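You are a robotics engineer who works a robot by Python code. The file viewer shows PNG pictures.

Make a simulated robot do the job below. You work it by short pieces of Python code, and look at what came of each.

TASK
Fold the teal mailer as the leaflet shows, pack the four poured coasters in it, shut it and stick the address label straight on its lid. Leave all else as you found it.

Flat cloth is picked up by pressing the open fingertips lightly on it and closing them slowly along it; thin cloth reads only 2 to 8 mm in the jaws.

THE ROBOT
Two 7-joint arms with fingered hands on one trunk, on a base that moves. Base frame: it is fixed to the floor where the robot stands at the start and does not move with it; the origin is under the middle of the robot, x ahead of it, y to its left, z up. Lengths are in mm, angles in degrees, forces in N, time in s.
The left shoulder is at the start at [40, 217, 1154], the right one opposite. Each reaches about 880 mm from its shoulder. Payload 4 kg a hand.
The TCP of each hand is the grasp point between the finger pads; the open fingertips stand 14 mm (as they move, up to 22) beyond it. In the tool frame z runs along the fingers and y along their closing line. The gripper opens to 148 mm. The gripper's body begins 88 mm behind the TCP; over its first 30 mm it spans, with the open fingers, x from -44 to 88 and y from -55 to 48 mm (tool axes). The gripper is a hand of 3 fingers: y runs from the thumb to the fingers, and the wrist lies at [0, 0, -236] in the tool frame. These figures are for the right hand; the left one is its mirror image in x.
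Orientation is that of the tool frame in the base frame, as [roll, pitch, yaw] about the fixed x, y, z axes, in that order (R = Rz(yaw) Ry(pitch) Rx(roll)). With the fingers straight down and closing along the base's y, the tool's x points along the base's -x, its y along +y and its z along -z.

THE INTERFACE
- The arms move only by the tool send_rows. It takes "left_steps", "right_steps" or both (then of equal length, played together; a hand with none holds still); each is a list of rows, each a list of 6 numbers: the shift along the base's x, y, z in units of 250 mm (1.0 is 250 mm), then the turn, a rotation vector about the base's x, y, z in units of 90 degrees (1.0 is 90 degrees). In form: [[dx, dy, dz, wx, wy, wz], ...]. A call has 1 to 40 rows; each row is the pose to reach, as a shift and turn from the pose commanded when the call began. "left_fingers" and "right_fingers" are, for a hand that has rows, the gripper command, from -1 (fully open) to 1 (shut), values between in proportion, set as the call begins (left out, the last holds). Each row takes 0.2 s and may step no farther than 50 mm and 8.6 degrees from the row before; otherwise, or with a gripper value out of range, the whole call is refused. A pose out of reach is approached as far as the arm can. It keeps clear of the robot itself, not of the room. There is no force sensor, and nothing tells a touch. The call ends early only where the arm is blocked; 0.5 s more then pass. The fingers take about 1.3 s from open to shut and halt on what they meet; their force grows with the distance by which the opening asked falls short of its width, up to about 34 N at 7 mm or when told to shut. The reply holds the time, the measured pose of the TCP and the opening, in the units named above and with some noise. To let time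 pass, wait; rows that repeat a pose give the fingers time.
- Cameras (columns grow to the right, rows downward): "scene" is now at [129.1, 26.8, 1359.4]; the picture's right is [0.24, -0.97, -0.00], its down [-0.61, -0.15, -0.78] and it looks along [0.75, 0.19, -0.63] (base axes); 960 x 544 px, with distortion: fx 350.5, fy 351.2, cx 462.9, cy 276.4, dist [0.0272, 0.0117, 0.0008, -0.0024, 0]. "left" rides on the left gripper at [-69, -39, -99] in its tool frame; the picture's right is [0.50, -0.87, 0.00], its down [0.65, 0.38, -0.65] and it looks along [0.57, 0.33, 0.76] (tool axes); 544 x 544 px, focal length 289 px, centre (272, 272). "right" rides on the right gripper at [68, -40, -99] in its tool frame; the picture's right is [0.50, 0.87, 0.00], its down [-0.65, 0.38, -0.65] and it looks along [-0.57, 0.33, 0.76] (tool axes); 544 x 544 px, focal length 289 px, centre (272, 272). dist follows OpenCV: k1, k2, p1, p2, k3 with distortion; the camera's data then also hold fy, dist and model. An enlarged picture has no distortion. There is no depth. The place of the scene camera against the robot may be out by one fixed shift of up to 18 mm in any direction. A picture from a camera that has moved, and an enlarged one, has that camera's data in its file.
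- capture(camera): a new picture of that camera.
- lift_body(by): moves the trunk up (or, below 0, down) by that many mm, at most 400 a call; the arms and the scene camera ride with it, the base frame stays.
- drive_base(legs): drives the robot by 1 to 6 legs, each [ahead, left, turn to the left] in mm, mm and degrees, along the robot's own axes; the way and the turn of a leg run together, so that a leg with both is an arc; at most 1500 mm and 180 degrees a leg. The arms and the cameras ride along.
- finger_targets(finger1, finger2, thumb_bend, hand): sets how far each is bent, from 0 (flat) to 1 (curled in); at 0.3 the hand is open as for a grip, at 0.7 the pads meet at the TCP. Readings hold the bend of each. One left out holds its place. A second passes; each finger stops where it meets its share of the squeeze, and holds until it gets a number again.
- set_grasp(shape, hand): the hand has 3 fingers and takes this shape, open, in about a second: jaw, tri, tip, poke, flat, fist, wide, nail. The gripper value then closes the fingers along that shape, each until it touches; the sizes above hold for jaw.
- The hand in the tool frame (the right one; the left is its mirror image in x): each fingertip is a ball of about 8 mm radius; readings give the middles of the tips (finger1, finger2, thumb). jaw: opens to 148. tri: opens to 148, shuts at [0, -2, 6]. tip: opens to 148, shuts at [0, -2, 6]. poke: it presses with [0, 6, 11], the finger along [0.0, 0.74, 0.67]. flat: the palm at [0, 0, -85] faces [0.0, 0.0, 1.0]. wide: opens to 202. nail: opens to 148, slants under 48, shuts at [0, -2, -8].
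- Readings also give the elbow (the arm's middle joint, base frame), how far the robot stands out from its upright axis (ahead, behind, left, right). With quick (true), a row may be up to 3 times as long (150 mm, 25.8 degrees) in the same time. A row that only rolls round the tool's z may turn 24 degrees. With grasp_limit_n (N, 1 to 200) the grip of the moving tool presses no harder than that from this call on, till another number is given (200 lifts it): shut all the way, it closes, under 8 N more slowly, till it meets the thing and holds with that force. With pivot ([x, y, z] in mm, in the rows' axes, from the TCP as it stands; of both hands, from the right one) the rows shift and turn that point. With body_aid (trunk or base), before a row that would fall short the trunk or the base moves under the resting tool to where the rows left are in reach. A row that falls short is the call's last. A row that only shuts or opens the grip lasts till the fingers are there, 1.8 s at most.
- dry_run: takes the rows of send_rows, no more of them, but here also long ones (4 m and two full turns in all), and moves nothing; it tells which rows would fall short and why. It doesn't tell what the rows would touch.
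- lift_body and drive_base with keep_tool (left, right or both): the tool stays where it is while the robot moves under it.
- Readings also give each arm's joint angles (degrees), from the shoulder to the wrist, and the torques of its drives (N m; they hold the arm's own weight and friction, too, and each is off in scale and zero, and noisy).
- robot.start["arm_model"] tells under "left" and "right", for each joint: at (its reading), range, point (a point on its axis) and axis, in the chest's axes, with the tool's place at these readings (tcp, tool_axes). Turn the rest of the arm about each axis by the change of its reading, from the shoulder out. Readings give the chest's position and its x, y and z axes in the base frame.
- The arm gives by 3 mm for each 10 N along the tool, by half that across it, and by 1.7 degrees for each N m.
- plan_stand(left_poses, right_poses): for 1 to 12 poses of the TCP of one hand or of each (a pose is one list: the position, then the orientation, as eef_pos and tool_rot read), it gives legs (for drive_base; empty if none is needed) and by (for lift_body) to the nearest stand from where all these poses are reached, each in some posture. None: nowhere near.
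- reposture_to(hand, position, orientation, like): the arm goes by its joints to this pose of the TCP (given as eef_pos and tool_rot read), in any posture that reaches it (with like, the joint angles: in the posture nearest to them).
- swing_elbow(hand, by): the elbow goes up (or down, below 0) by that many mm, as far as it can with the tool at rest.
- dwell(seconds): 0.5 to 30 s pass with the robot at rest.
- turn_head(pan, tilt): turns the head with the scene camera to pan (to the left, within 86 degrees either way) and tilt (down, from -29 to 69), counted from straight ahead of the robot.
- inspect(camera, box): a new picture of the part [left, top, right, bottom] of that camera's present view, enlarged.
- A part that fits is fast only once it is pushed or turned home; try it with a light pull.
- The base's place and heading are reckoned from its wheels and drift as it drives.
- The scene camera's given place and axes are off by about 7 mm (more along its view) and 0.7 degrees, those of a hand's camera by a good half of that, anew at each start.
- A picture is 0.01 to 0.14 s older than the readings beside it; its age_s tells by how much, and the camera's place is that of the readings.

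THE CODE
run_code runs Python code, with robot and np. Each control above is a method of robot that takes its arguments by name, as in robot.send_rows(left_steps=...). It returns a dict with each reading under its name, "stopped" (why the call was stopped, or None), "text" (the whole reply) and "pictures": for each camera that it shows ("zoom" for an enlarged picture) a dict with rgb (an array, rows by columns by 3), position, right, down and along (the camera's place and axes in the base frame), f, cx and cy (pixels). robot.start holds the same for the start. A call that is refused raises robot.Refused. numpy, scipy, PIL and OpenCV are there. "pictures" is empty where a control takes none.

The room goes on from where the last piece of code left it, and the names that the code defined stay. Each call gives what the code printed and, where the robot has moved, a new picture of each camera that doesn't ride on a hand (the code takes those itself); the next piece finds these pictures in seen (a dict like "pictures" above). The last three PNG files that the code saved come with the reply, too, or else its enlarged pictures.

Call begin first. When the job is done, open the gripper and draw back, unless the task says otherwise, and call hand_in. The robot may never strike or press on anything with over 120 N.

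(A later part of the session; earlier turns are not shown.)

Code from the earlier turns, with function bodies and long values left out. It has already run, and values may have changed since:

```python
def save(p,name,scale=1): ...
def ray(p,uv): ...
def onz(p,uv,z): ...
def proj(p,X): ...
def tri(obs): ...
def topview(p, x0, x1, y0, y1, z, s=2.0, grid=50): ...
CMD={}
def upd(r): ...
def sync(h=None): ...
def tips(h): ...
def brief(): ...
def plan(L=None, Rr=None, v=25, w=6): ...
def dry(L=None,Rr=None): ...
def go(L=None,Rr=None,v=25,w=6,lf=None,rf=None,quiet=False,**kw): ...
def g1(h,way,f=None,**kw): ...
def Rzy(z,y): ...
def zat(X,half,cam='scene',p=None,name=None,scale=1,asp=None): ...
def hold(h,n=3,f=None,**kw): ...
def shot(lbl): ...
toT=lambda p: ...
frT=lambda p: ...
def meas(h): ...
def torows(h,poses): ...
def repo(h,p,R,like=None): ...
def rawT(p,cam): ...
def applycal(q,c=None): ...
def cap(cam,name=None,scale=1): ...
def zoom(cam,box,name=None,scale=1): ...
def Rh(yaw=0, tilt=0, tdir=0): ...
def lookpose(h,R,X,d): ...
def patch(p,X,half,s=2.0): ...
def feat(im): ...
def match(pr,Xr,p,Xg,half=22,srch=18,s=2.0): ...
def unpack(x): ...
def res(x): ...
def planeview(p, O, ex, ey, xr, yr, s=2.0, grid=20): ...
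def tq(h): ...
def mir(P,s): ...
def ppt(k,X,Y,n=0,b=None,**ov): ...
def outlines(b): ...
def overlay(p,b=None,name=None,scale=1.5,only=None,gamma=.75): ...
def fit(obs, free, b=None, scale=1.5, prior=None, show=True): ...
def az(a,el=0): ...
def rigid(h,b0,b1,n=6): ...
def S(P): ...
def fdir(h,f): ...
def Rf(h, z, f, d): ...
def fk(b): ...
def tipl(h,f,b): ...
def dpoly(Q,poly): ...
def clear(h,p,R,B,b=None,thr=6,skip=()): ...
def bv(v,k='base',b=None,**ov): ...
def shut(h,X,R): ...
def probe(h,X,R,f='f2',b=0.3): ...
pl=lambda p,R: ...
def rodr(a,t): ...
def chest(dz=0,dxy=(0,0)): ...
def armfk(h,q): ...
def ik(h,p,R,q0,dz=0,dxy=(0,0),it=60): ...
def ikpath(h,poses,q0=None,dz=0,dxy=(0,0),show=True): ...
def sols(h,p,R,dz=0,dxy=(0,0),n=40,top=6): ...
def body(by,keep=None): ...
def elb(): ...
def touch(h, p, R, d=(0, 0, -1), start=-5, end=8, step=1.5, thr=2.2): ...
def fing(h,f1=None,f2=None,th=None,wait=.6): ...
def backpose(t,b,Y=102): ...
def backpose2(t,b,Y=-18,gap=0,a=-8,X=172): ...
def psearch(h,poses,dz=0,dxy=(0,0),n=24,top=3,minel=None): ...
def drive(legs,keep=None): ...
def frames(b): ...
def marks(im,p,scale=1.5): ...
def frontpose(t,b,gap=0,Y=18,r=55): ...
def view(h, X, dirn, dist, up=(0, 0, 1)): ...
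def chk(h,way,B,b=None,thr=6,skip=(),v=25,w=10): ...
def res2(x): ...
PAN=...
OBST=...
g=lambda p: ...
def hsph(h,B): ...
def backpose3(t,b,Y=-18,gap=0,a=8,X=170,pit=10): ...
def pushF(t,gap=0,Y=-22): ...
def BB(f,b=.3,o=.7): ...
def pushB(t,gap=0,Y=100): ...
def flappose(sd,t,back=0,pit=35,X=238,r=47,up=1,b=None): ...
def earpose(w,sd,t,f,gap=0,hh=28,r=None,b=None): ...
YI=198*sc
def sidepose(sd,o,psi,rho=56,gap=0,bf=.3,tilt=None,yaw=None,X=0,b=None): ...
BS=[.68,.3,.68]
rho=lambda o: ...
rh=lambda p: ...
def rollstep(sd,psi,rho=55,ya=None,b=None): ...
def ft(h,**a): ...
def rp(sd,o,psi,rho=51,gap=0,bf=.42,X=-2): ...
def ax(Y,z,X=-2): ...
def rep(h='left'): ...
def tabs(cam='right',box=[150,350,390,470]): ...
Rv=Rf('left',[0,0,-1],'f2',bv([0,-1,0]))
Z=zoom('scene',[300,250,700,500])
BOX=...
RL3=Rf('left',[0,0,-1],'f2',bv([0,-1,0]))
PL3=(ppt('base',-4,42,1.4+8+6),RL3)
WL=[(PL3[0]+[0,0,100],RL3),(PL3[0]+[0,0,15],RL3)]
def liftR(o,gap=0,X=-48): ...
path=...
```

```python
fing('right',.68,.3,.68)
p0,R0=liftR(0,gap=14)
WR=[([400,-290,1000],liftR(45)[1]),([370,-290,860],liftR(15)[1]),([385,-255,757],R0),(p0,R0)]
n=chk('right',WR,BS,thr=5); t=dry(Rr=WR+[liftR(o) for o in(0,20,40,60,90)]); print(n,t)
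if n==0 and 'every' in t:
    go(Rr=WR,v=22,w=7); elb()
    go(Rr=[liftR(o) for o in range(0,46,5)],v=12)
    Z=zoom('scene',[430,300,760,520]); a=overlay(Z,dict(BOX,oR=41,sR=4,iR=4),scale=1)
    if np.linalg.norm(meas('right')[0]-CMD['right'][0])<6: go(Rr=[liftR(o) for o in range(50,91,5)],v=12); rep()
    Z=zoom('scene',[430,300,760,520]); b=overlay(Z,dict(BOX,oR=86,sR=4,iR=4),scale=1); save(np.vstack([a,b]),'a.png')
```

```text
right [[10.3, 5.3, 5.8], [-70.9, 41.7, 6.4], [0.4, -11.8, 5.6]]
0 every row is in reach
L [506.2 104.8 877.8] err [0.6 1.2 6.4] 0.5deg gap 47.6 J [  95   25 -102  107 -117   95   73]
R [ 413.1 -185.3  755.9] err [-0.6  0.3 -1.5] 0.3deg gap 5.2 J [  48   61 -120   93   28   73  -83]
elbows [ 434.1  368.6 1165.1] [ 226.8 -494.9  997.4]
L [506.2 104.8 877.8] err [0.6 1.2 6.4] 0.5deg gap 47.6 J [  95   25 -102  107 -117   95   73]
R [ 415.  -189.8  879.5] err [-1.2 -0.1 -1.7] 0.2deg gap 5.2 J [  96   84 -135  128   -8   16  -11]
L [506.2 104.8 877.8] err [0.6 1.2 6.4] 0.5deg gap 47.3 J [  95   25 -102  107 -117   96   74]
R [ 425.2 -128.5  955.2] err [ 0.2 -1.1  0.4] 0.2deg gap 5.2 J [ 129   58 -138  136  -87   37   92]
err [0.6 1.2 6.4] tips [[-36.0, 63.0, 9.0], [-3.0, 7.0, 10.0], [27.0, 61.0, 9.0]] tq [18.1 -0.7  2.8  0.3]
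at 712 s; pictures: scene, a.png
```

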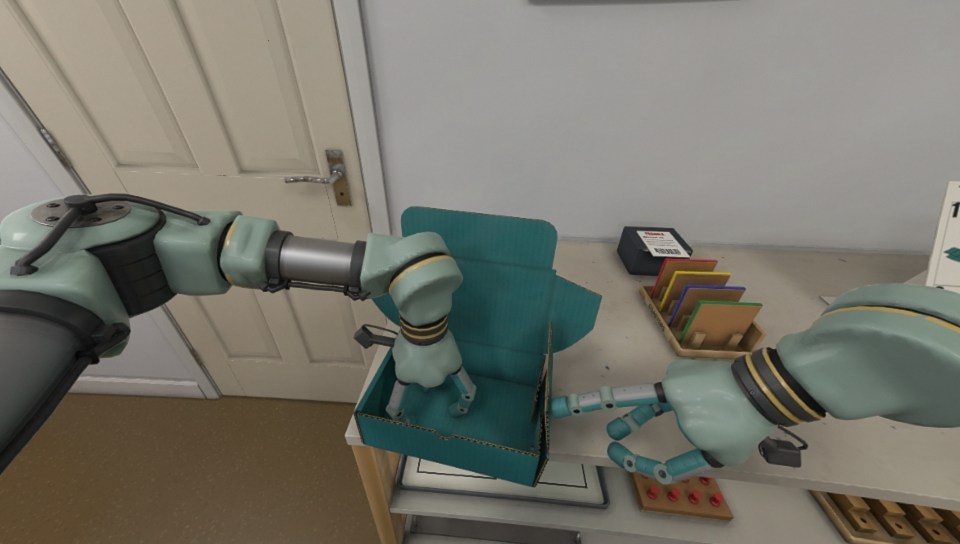

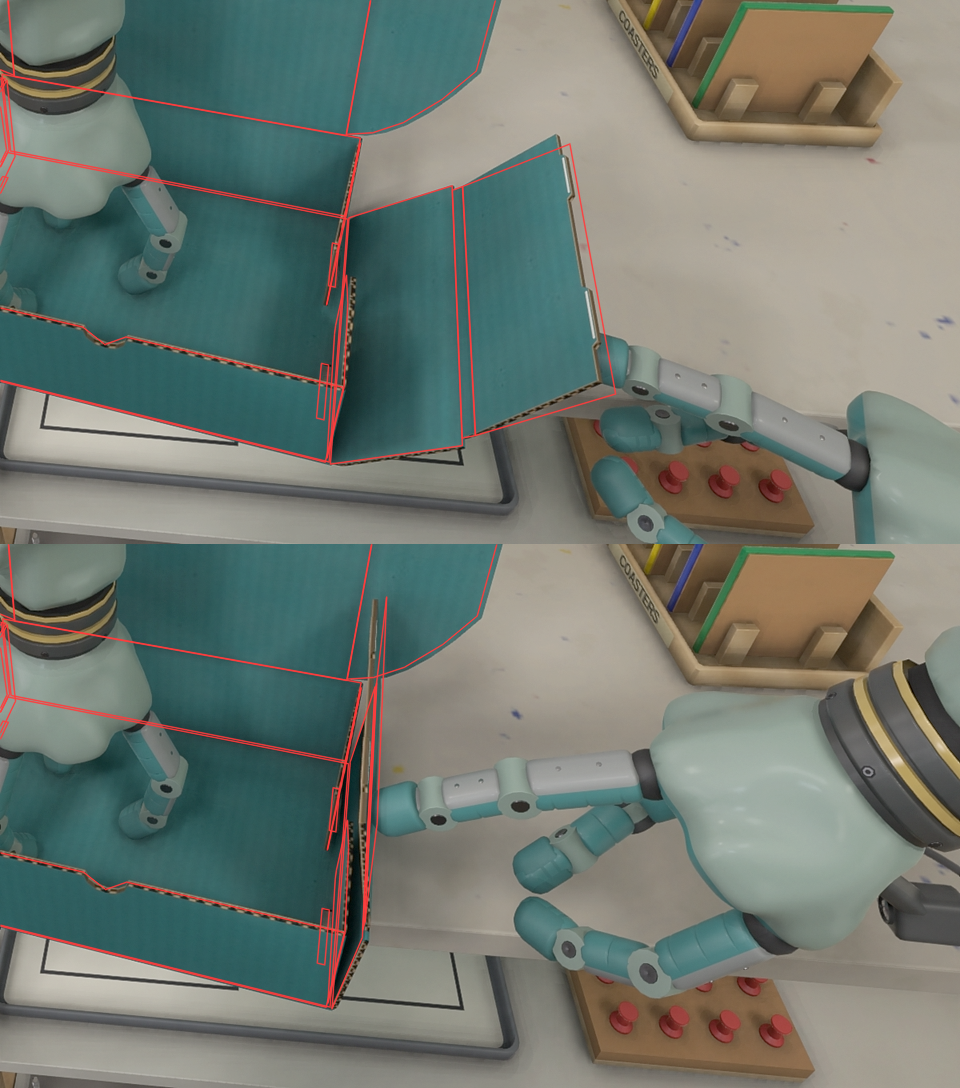

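```python
go(Rr=[liftR(o) for o in(80,70)]+[liftR(62,gap=8),liftR(58,gap=14)],v=10,quiet=True)
Z=zoom('scene',[430,300,760,520]); a=overlay(Z,dict(BOX,oR=64,sR=3,iR=3),scale=1); save(a,'a.png')
def rpR(o,psi,rho=54,gap=0): 
    return sidepose('R',o,psi,rho=rho,gap=gap-2,bf=.42,tilt=np.interp(o+psi,[55,90,160],[65,45,0]),yaw=0,X=0)
BS2=[.66,.42,.66]
for o,ps in((58,0),(75,0),(90,0),(90,30),(90,60),(90,90),(90,125)): print(o,ps,clear('right',*rpR(o,ps),BS2,dict(BOX,oR=o,sR=ps/2,iR=ps/2),thr=5))
print(dry(Rr=[rpR(58,0,gap=14)]+[rpR(o,ps) for o,ps in((75,0),(90,0),(90,30),(90,60),(90,90),(90,125))]))
```

```text
58 0 iR/f2d:1 iR/f2T:-1
75 0 iR/f2d:2 iR/f2T:-0
90 0 iR/f2d:3 iR/f2T:-0
90 30 iR/f2d:4 iR/f2T:0
90 60 iR/f2T:1
90 90 iR/f2T:1
90 125 oR/f1d:4 oR/f1T:2 oR/thd:4 oR/thT:2 iR/f2T:1
every row is in reach
at 715 s; pictures: scene, a.png
```

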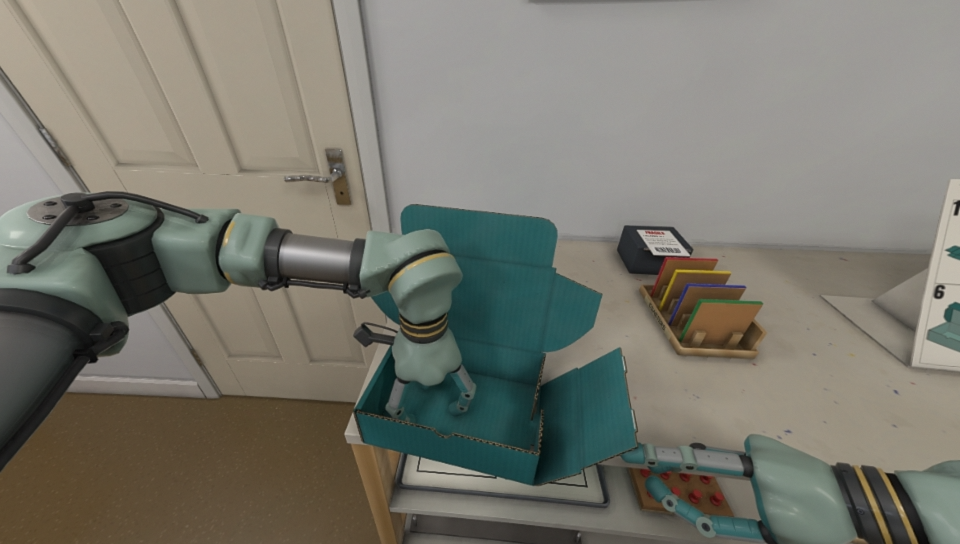

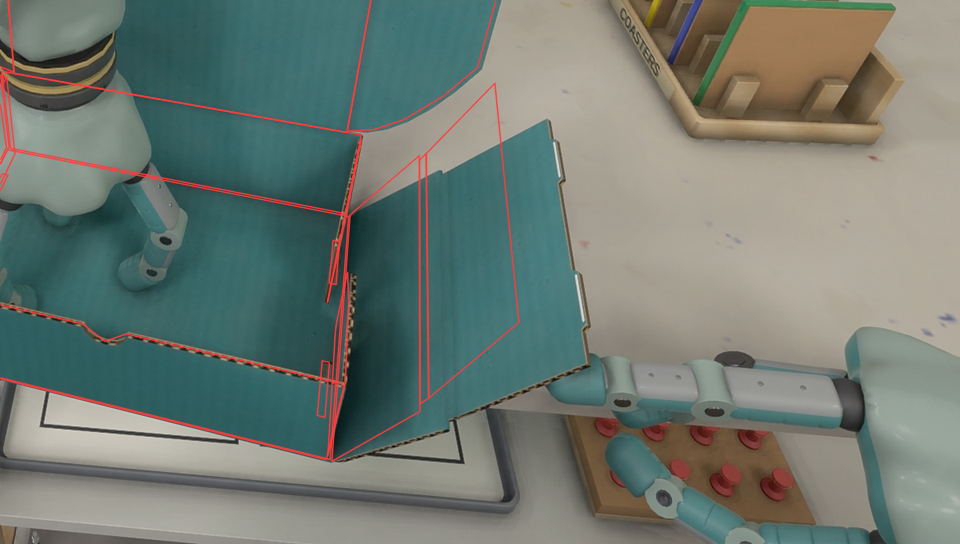

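```python
bb=fit(S([(Z,'iR',71,-268.5,549,121),(Z,'iR',-71,-268.5,587,365),(Z,'oR',77.5,-191,441,171),(Z,'oR',-77.5,-191,450,431)]),['oR','sR'],b=dict(BOX,oR=52,sR=0,iR=0),scale=1)
go(Rr=[liftR(50,gap=14)],v=8,quiet=True); fing('right',*BS2)
W=[rpR(50,0,gap=12)]
print(chk('right',W,BS2,b=bb,thr=4,v=10))
go(Rr=W,v=12,quiet=True)
go(Rr=[rpR(o,0,rho=np.interp(o,[50,90],[57,53])) for o in range(50,91,5)],v=10,quiet=True)
go(Rr=[rpR(90,p,rho=np.interp(p,[0,80],[53,52])) for p in range(5,81,5)],v=8); rep('right')
Z=zoom('scene',[440,310,620,500]); a=overlay(Z,dict(BOX,oR=90,sR=40,iR=40),name='a.png')
```

```text
{'oR': 49.5, 'sR': 6.1} res [3 2 1 1]
right [[12.8, 8.9, 5.6], [-52.5, 29.5, 6.2], [0.0, -15.8, 5.9]]
5 [ 462.8 -185.9  902.7] table/cam:-1
1
L [505.2 104.3 878.3] err [-0.5  0.7  6.9] 0.5deg gap 46.7 J [  95   25 -102  107 -117   95   74]
R [483.  -58.7 967.4] err [-0.2  1.4  1. ] 0.5deg gap 11.7 J [ 128   18 -130  112  -79   66   93]
err [-0.2  1.4  1. ] tips [[-15.0, -128.0, 99.0], [12.0, -58.0, 98.0], [13.0, -130.0, 98.0]] tq [14.1 -1.   4.8 -3. ]
at 728 s; pictures: scene, a.png
```

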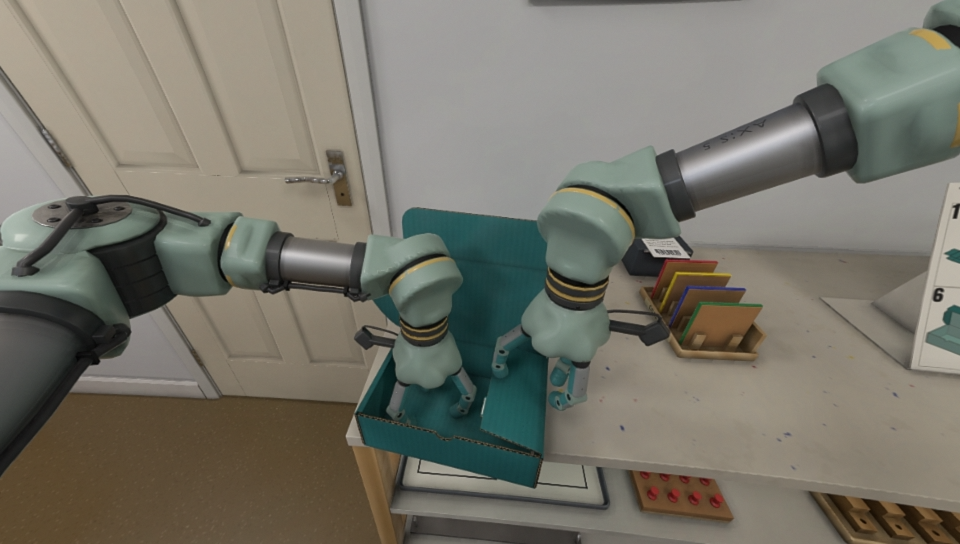

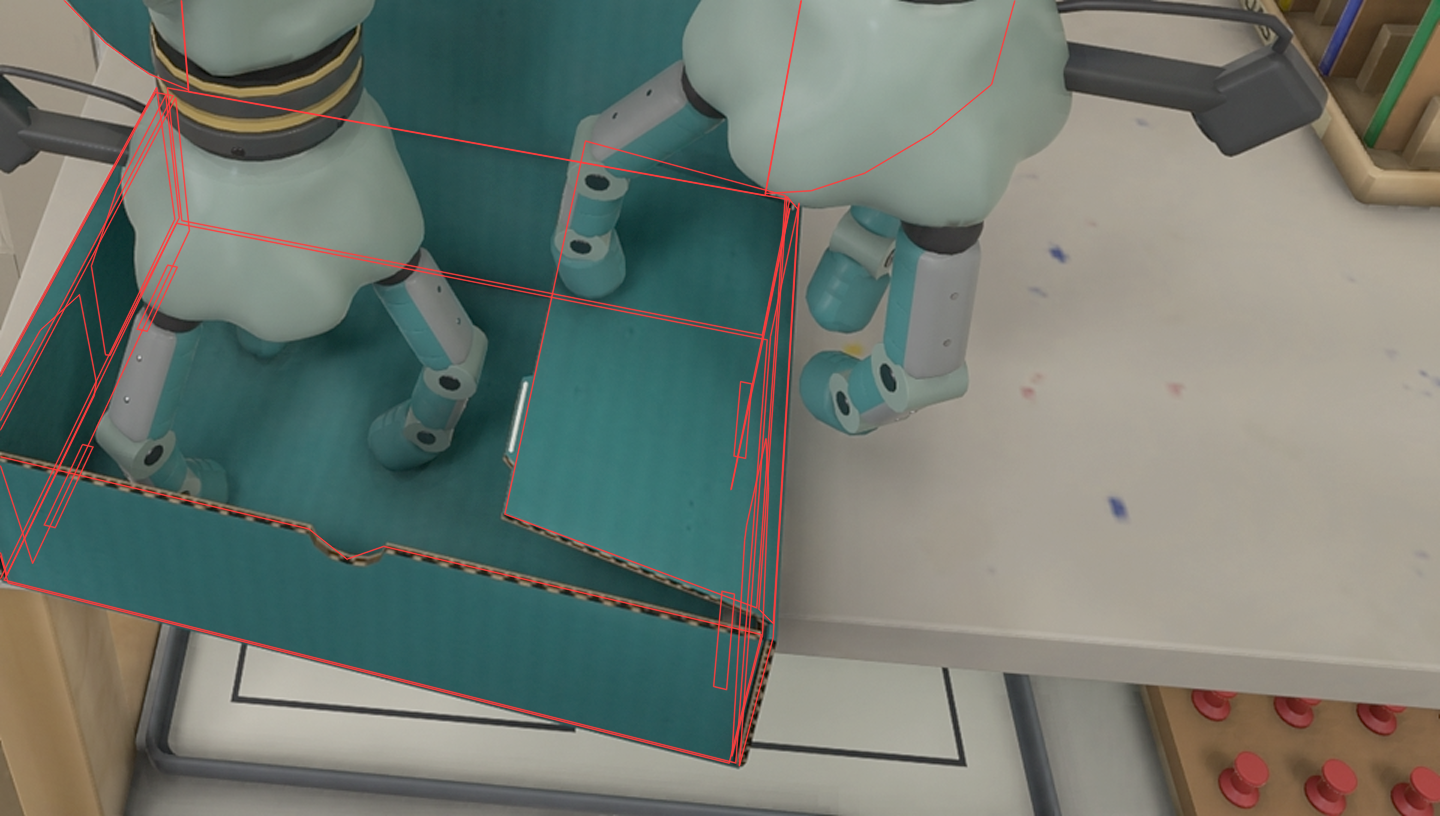

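```python
okk=True
for ps in(90,100,110,120):
    go(Rr=[rpR(90,ps-5,rho=50),rpR(90,ps,rho=49)],v=5,quiet=True); rep('right')
    if np.linalg.norm(meas('right')[0]-CMD['right'][0])>6: okk=False; break
Rr_=CMD['right'][1]
def axR(Y,z,X=0): return ppt('base',X,-Y,z+6),Rr_
if okk:
    go(Rr=[axR(124,56)],v=4,quiet=True)
    ft('right',finger2=.50); rep('right')
    go(Rr=[axR(122.5,43)],v=4,quiet=True); rep('right')
    ft('right',finger2=.56); rep('right')
    go(Rr=[axR(121,32)],v=4,quiet=True); rep('right')
Z=zoom('scene',[440,330,620,500]); overlay(Z,dict(BOX,oR=90,sR=75,iR=75),name='a.png'); ims=[]; tabs('left'); save(ims[0],'b.png')
```

```text
err [-0.5  2.3  0.8] tips [[-15.0, -128.0, 89.0], [11.0, -58.0, 88.0], [13.0, -129.0, 89.0]] tq [14.4 -1.4  4.1 -1.6]
err [-0.1  1.5  0.2] tips [[-14.0, -127.0, 80.0], [10.0, -57.0, 78.0], [13.0, -129.0, 79.0]] tq [15.3 -0.1  4.7 -2.8]
err [0.  0.9 1.2] tips [[-13.0, -129.0, 71.0], [10.0, -58.0, 70.0], [14.0, -130.0, 71.0]] tq [14.6 -0.1  4.7 -2.6]
err [0.8 1.6 0.1] tips [[-13.0, -130.0, 61.0], [11.0, -60.0, 60.0], [14.0, -131.0, 61.0]] tq [15.7 -0.6  4.  -2.2]
err [1.2 1.7 1.6] tips [[-13.0, -130.0, 57.0], [4.0, -68.0, 56.0], [14.0, -129.0, 57.0]] tq [15.7 -1.3  4.5 -2.1]
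err [0.3 2.3 2.4] tips [[-13.0, -129.0, 46.0], [2.0, -68.0, 44.0], [14.0, -128.0, 46.0]] tq [14.8 -1.1  4.6 -1.7]
err [1.4 0.3 0.5] tips [[-12.0, -130.0, 44.0], [2.0, -83.0, 43.0], [14.0, -129.0, 43.0]] tq [16.5  0.3  4.7 -1.5]
err [ 0.5 -0.6  1.7] tips [[-12.0, -128.0, 34.0], [-0.0, -88.0, 34.0], [13.0, -129.0, 34.0]] tq [14.3 -1.6  4.1 -2.1]
at 737 s; pictures: scene, a.png, b.png
```

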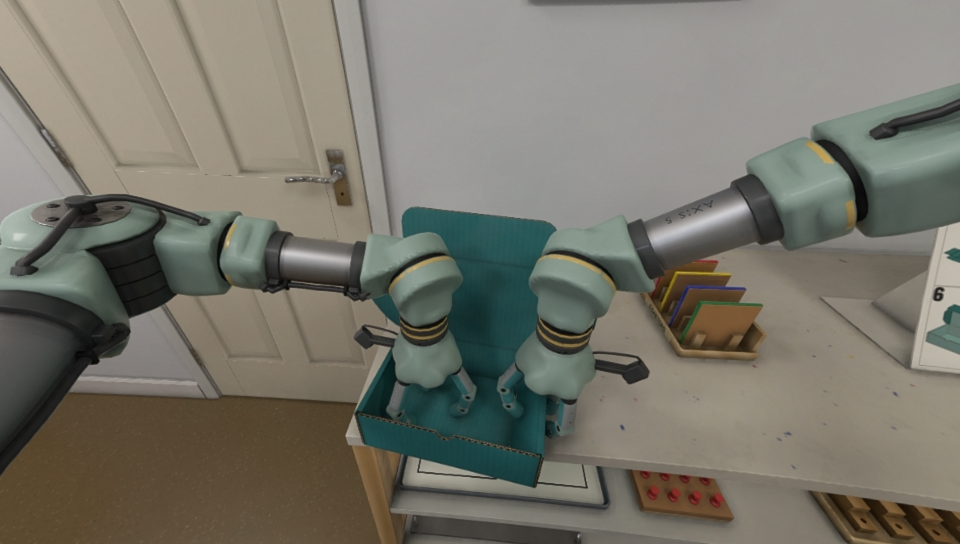

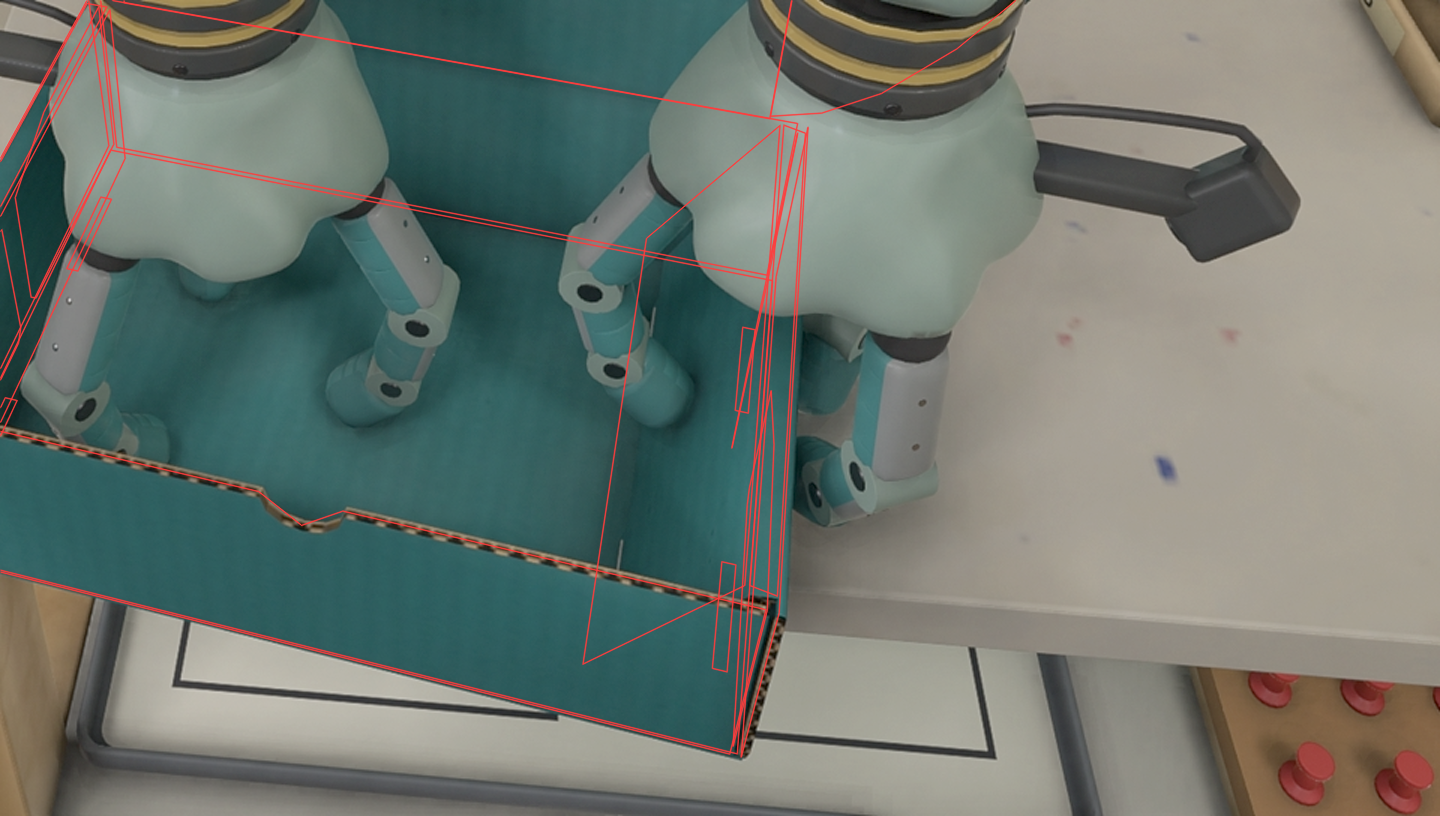

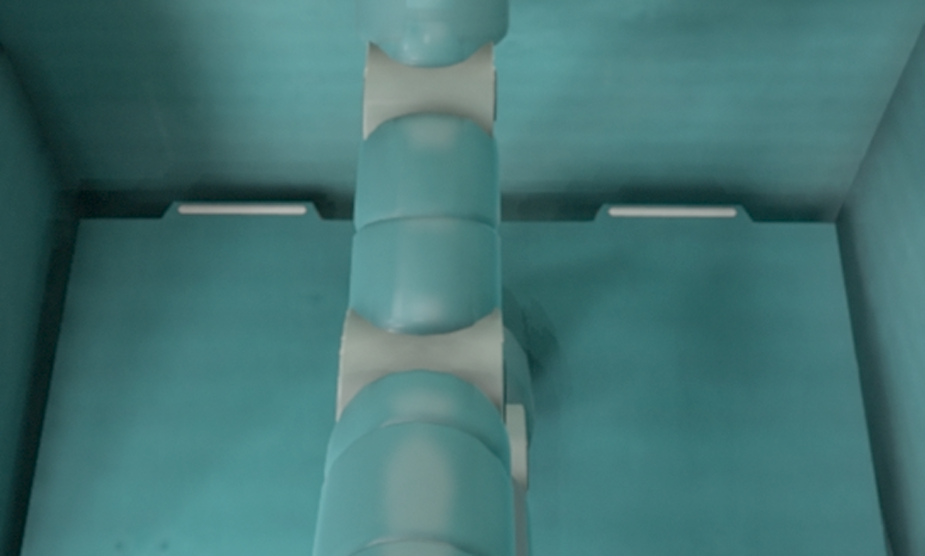

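```python
brief()
print(BOX)
print(go(Rr=[axR(117,30)]))
hold('right',6,f=1,grasp_limit_n=200)
brief()
ims=[]; tabs('left',box=[190,380,370,450]); save(ims[0],'t1.png')
zoom('scene',[250,180,680,480],'s1.png')
```

```text
L [505.2 104.2 878.3] err [-0.5  0.6  6.9] 0.5deg gap 46.9 J [  95   25 -102  107 -117   95   74]
R [484.1 -58.5 902.7] err [ 0.5 -0.6  1.7] 0.3deg gap 10.9 J [ 118   18 -129  113  -90   64  101]
{'x': 502.9, 'y': 61.5, 'yaw': -9.2, 'F': 90.5, 'B': 87.8, 'lid': -2.1, 'tuck': 0.0, 'eFL': 90, 'eBL': 90, 'oL': 90, 'sL': 90, 'iL': 90, 'dL': 3, 'eFR': 91, 'eBR': 96, 'oR': 0.0, 'sR': 0.0, 'iR': 0.0, 'dR': 0.0, 'z': 863.0}
L [505.  103.8 878.3] err [-0.6  0.2  6.9] 0.5deg gap 46.9 J [  95   25 -102  107 -117   95   74]
R [483.8 -56.5 901.4] err [-0.4 -2.5  2.4] 0.3deg gap 12.2 J [ 118   18 -129  112  -90   64  102]
True
L [505.8 104.5 878.2] err [0.1 0.9 6.8] 0.5deg gap 46.7 J [  95   25 -102  107 -117   96   74]
R [485.2 -57.8 896.8] err [ 1.1 -3.8 -2.2] 0.5deg gap 14.6 J [ 118   18 -129  112  -90   64  102]
at 740 s; pictures: scene, t1.png, s1.png
```

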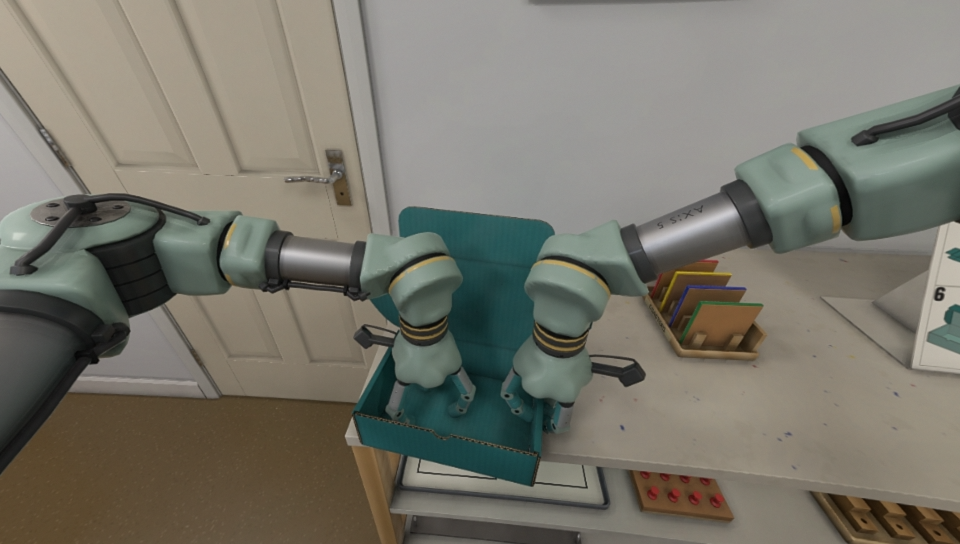

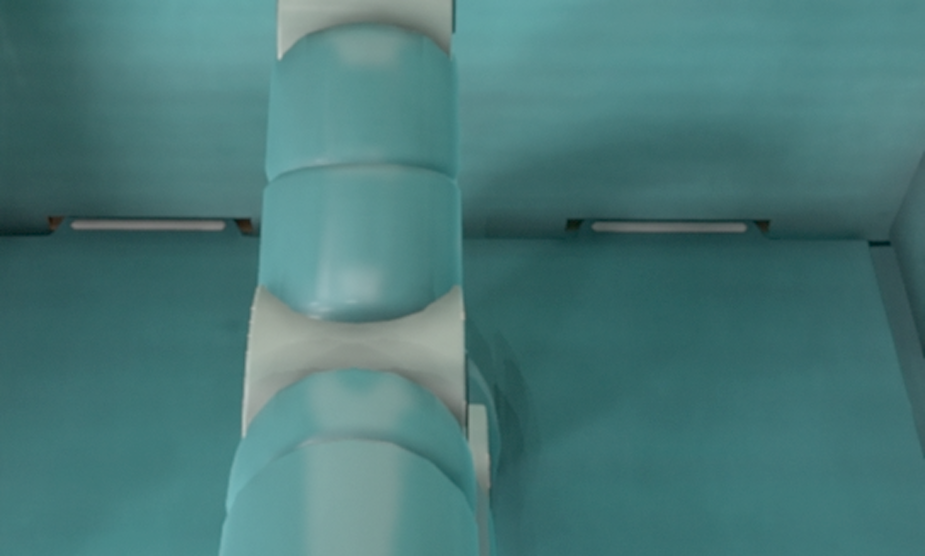

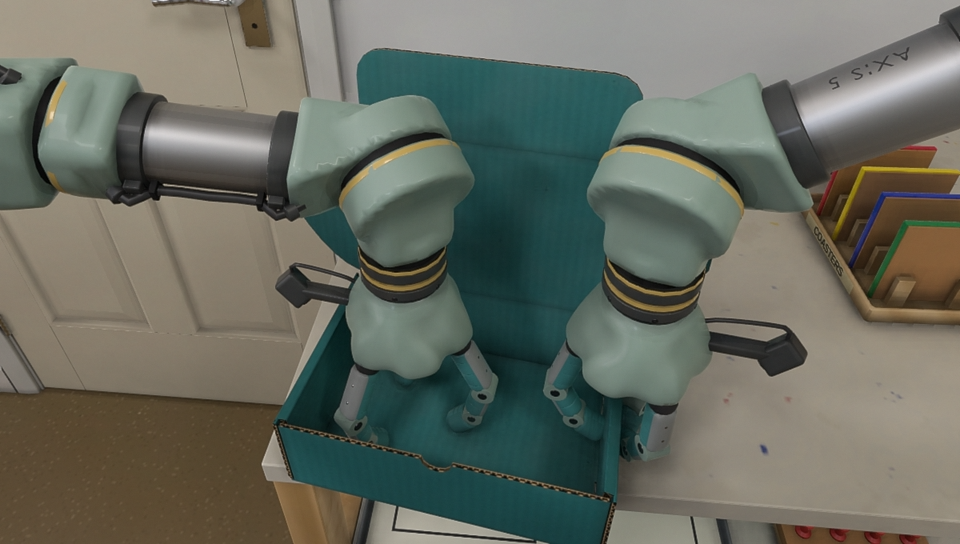

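```python
hold('right',5,f=0.4)
brief()
ims=[]; tabs('left',box=[190,380,370,450]); save(ims[0],'t1.png')
pr=cap('right'); save(pr['rgb'],'r.png')
pl=cap('left'); save(pl['rgb'],'l.png')
```

```text
L [505.8 104.7 877.5] err [0.1 1.1 6.1] 0.5deg gap 46.3 J [  95   25 -102  107 -117   96   74]
R [484.1 -55.3 897.5] err [-0.1 -1.3 -1.5] 0.1deg gap 44.4 J [ 118   18 -129  112  -90   64  102]
at 742 s; pictures: scene, t1.png, r.png, l.png
```

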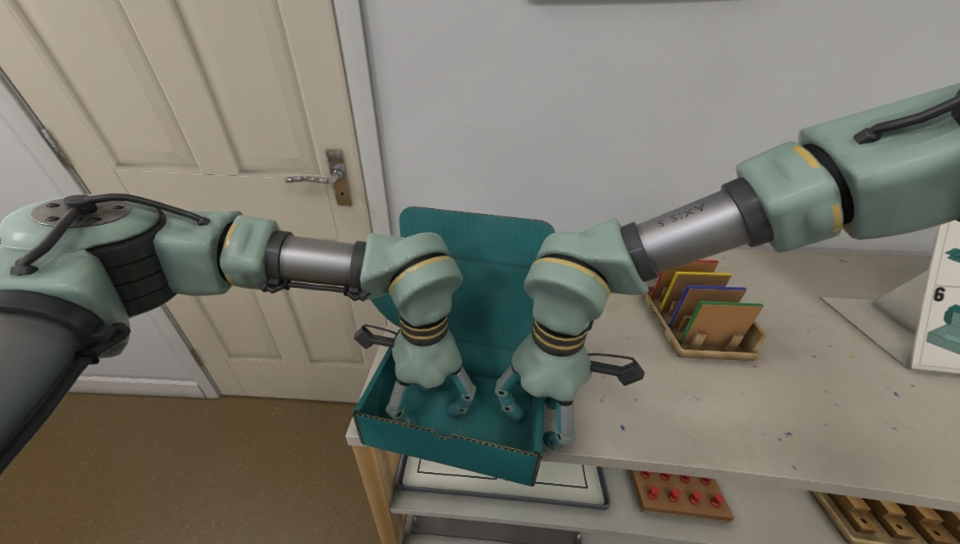

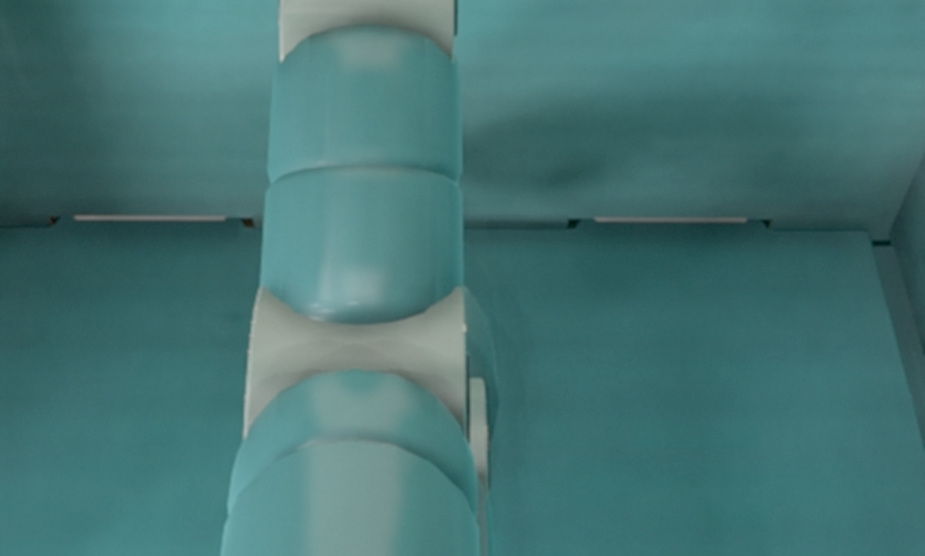

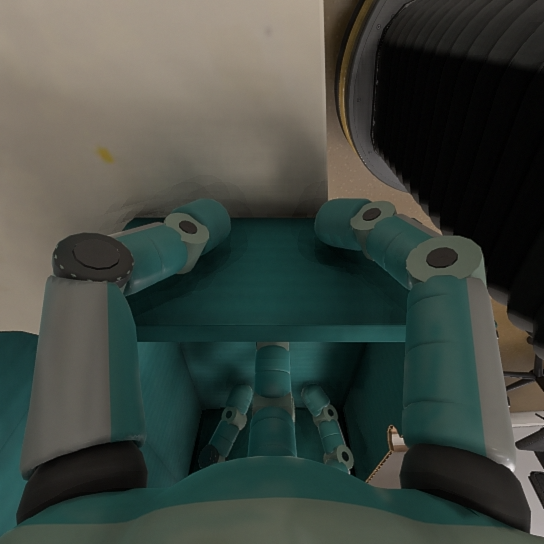

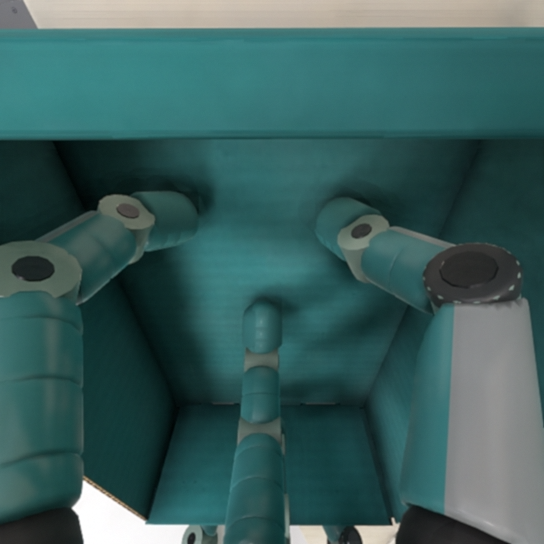

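```python
import inspect
BOX.update(oR=90,sR=90,iR=90,eFR=90,eBR=90)
print(PAN)
print(OBST)
print(CMD)
print(Rv,Rr_)
```

```text
{'base': (None, None, None, [(-76.72949999999997, -117.85249999999999), (76.72949999999997, -117.85249999999999), (76.72949999999997, 117.85249999999999), (-76.72949999999997, 117.85249999999999)]), 'F': ('base', (-76.72949999999997, 0.0), (-1, 0), [(-76.72949999999997, -115.84649999999999), (-76.72949999999997, 115.84649999999999), (-149.447, 115.84649999999999), (-149.447, 11.033), (-138.414, 0.0), (-149.447, -11.033), (-149.447, -115.84649999999999)]), 'B': ('base', (76.72949999999997, 0.0), (1, 0), [(76.72949999999997, -115.84649999999999), (76.72949999999997, 115.84649999999999), (148.44399999999996, 115.84649999999999), (148.44399999999996, -115.84649999999999)]), 'lid': ('B', (148.44399999999996, 0.0), (1, 0), [(148.44399999999996, -107.32099999999998), (148.44399999999996, 107.32099999999998), (296.38649999999996, 107.32099999999998), (296.38649999999996, -107.32099999999998)]), 'tuck': ('lid', (296.38649999999996, 0.0), (1, 0), [(296.38649999999996, -102.30599999999998), (296.38649999999996, 102.30599999999998), (346.03499999999997, 102.30599999999998), (358.0709999999999, 96.288), (363.08599999999996, 85.255), (363.08599999999996, -85.255), (358.0709999999999, -96.288), (346.03499999999997, -102.30599999999998)]), 'eFL': ('F', (0.0, 115.345), (0, 1), [(-79.237, 115.345), (-79.237, 184.552), (-83.249, 187.561), (-131.393, 187.561), (-145.43499999999997, 161.48299999999998), (-147.44099999999997, 115.345)]), 'eBL': ('B', (0.0, 115.345), (0, 1), [(79.237, 115.345), (79.237, 184.552), (83.249, 187.561), (130.39, 187.561), (142.426, 162.48599999999996), (145.43499999999997, 115.345)]), 'oL': ('base', (0.0, 117.85249999999999), (0, 1), [(-77.7325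, 117.85249999999999), (77.7325, 117.85249999999999), (77.7325, 191.57299999999995), (-77.7325, 191.57299999999995)]), 'sL': ('oL', (0.0, 191.57299999999995), (0, 1), [(-74.22199999999998, 191.57299999999995), (74.22199999999998, 191.57299999999995), (74.22199999999998, 198.594), (-74.22199999999998, 198.594)]), 'iL': ('sL', (0.0, 198.594), (0, 1), [(-74.22199999999998, 198.594), (74.22199999999998, 198.594), (71.213, 269.3055), (-71.213, 269.3055)]), 'dL': ('lid', (0.0, 107.32099999999998), (0, 1), [(149.447, 107.32099999999998), (154.462, 122.36599999999999), (166.498, 138.414), (188.56399999999996, 156.46799999999996), (212.63599999999997, 170.51), (267.801, 170.51), (289.86699999999996, 107.32099999999998)]), 'eFR': ('F', (0.0, -115.345), (0, -1), [(-79.237, -115.345), (-79.237, -184.552), (-83.249, -187.561), (-131.393, -187.561), (-145.43499999999997, -161.48299999999998), (-147.44099999999997, -115.345)]), 'eBR': ('B', (0.0, -115.345), (0, -1), [(79.237, -115.345), (79.237, -184.552), (83.249, -187.561), (130.39, -187.561), (142.426, -162.48599999999996), (145.43499999999997, -115.345)]), 'oR': ('base', (0.0, -117.85249999999999), (0, -1), [(-77.7325, -117.85249999999999), (77.7325, -117.85249999999999), (77.7325, -191.57299999999995), (-77.7325, -191.57299999999995)]), 'sR': ('oR', (0.0, -191.57299999999995), (0, -1), [(-74.22199999999998, -191.57299999999995), (74.22199999999998, -191.57299999999995), (74.22199999999998, -198.594), (-74.22199999999998, -198.594)]), 'iR': ('sR', (0.0, -198.594), (0, -1), [(-74.22199999999998, -198.594), (74.22199999999998, -198.594), (71.213, -269.3055), (-71.213, -269.3055)]), 'dR': ('lid', (0.0, -107.32099999999998), (0, -1), [(149.447, -107.32099999999998), (154.462, -122.36599999999999), (166.498, -138.414), (188.56399999999996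, -156.46799999999996), (212.63599999999997, -170.51), (267.801, -170.51), (289.86699999999996, -107.32099999999998)])}
{'table': ([454, -1200, 835.6], [1060, 221, 861.6]), 'leg': ([454, 165, 0], [520, 221, 861.6]), 'rack': ([645, -455, 861.6], [850, -315, 973.6]), 'disp': ([895, -430, 861.6], [1020, -305, 936.6])}
{'left': (array([505.7, 103.6, 871.4]), Rotation.from_matrix(array([[ 0.4, -0.9,  0. ],
                            [-0.9, -0.4, -0. ],
                            [ 0. ,  0. , -1. ]]))), 'right': (array([484.2, -54. , 899. ]), Rotation.from_matrix(array([[-0.6, -0.8,  0. ],
                            [-0.8,  0.6,  0. ],
                            [-0. ,  0. , -1. ]])))}
Rotation.from_matrix(array([[ 0.5, -0.8,  0. ],
                            [-0.8, -0.5, -0. ],
                            [ 0. ,  0. , -1. ]])) Rotation.from_matrix(array([[-0.6, -0.8,  0. ],
                            [-0.8,  0.6,  0. ],
                            [-0. ,  0. , -1. ]]))
at 742 s; pictures: none, as the robot has not moved
```

```python
p,R=CMD['left']
print(go(L=[(p+[0,0,20],None),(p+[0,0,115],None)]))
brief()
```

```text
L [504.7 104.6 987.9] err [-1.   1.   1.5] 0.1deg gap 50.4 J [ 107   25  -97  106 -108  104   68]
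R [484.4 -55.5 897.3] err [ 0.3 -1.5 -1.7] 0.2deg gap 44.4 J [ 118   18 -129  113  -90   64  102]
True
L [504.7 104.6 987.9] err [-1.   1.   1.5] 0.1deg gap 50.4 J [ 107   25  -97  106 -108  104   68]
R [484.4 -55.5 897.3] err [ 0.3 -1.5 -1.7] 0.2deg gap 44.4 J [ 118   18 -129  113  -90   64  102]
at 743 s; pictures: scene
```

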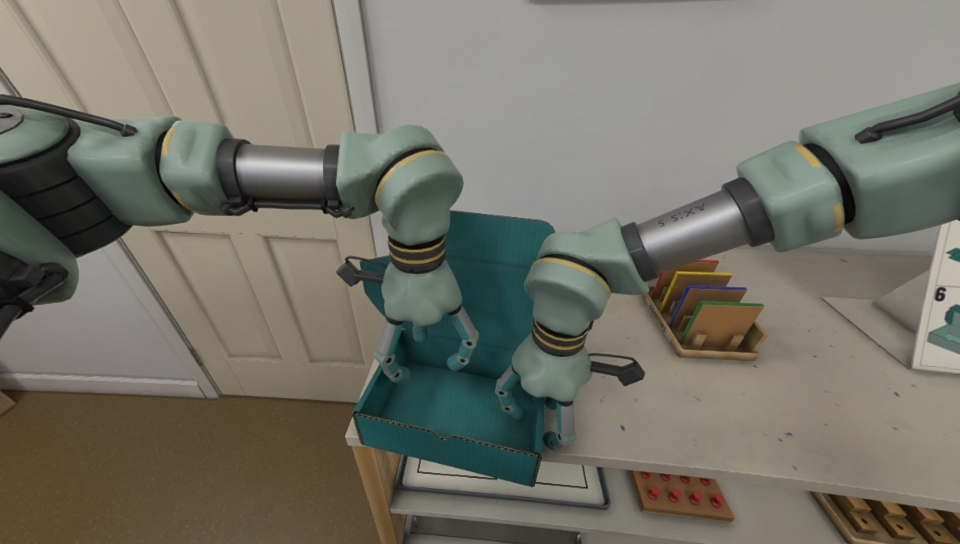

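```python
Rv=Rf('left',[0,0,-1],'f2',bv([0,-1,0]))
hold('left',4,f=0.4)
way=[ax(114,120,0),ax(114,32,0)]
print(chk('left',way,[.55,.55,.55],thr=4))
print(dry(L=way))
go(L=way[:1])
p=zoom('scene',[250,180,680,480],'s1.png')
pl=cap('left'); overlay(pl,name='l.png')
```

```text
0
every row is in reach
L [518.9 177.1 989.3] err [-2.2  3.1  0.3] 0.1deg gap 45.2 J [ 108   34 -100  107 -109  105   58]
R [484.5 -55.1 897.2] err [ 0.3 -1.1 -1.8] 0.2deg gap 44.4 J [ 118   18 -129  113  -90   64  102]
at 746 s; pictures: scene, s1.png, l.png
```

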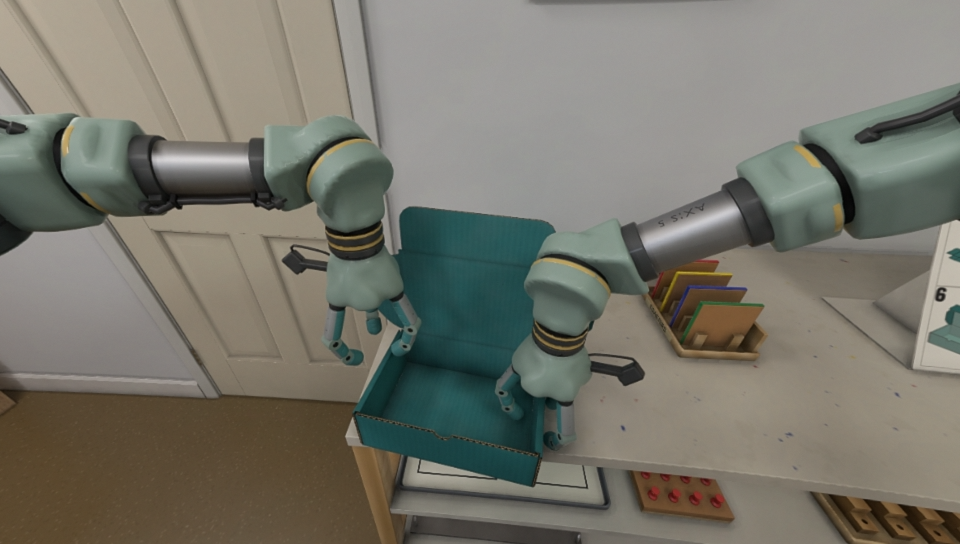

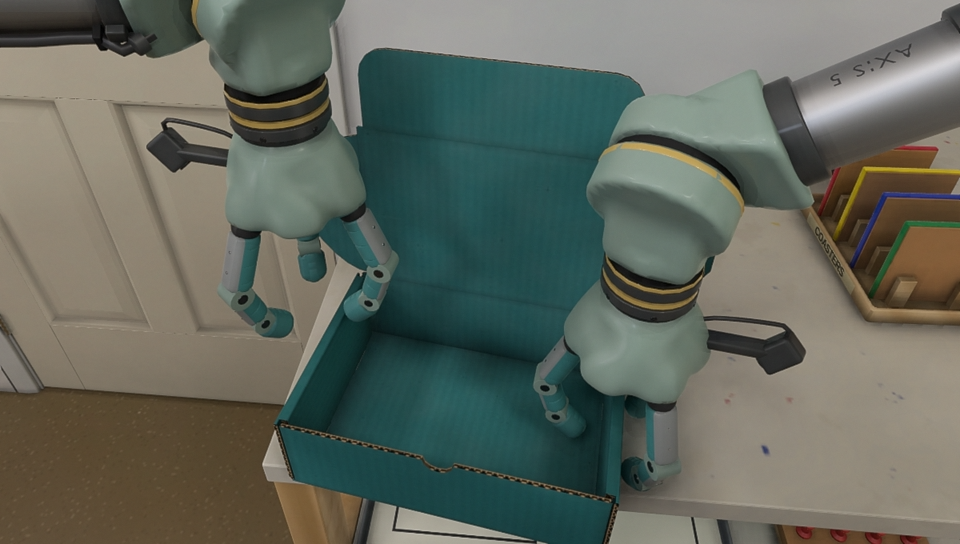

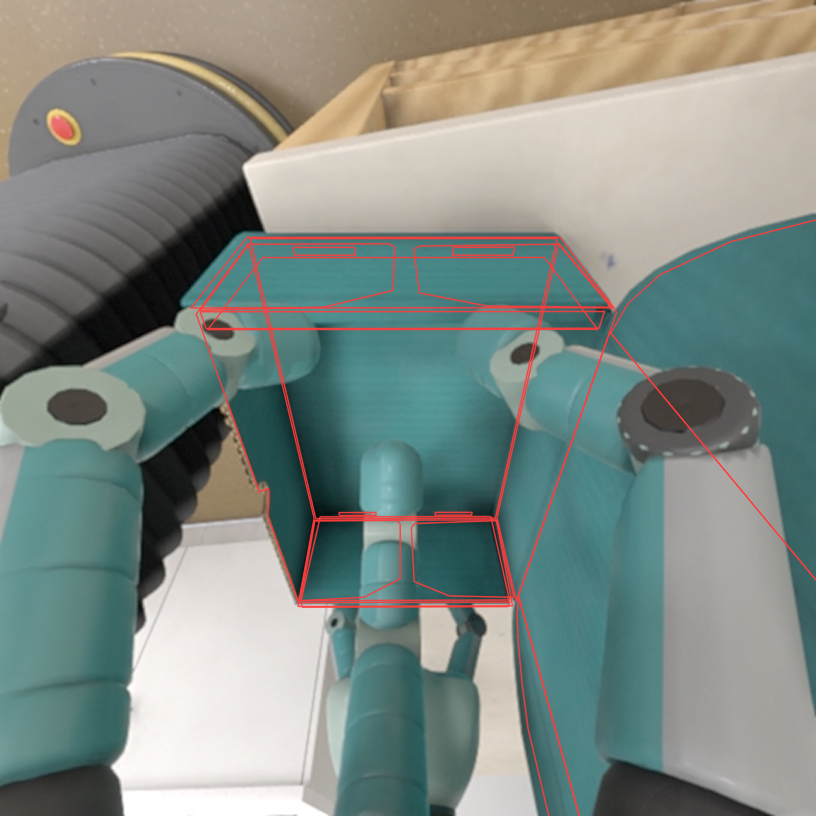

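```python
go(L=[ax(115,32,-2)],Rr=[axR(118,32)])
go(L=[(None,None)]*6,Rr=[(None,None)]*6,lf=1,rf=1,grasp_limit_n=12)
b0=(BOX['x'],BOX['y'],BOX['yaw']); b1=(552,40,0)
wl=rigid('left',b0,b1); wr=rigid('right',b0,b1)
print(dry(L=wl,Rr=wr))
go(L=wl,Rr=wr,v=10)
hold('left',2)
go(L=[(None,None)]*5,Rr=[(None,None)]*5,lf=.4,rf=.4)
BOX.update(x=552,y=40,yaw=0)
pl=cap('left'); overlay(pl,name='l.png')
p=zoom('scene',[250,160,680,460]); overlay(p,name='s1.png',scale=1)
```

```text
L [516.8 176.3 900.4] err [-2.5  1.  -0.6] 0.1deg gap 45.2 J [  98   35 -102  109 -116   97   65]
R [484.2 -53.2 900. ] err [ 0.2  1.7 -1. ] 0.2deg gap 44.4 J [ 118   18 -129  113  -90   64  102]
L [518.8 176.9 899.6] err [-0.5  1.6 -1.4] 0.2deg gap 7.9 J [  98   35 -102  109 -116   97   65]
R [484.5 -57.  899.8] err [ 0.5 -2.  -1.2] 0.3deg gap 12.9 J [ 118   18 -129  113  -90   64  102]
every row is in reach
L [549.6 156.5 901.9] err [-0.4  1.5  0.9] 0.5deg gap 7.7 J [  98   30 -101  100 -115   98   69]
R [552.  -79.  899.7] err [ 0.  -1.  -1.3] 0.3deg gap 12.2 J [ 115   19 -130   98  -86   68   76]
L [548.2 155.3 902.2] err [-1.8  0.3  1.2] 0.5deg gap 46.4 J [  98   30 -101  100 -115   98   69]
R [551.7 -76.8 899.8] err [-0.3  1.2 -1.2] 0.2deg gap 44.8 J [ 115   19 -130   98  -86   68   76]
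at 755 s; pictures: scene, l.png, s1.png
```

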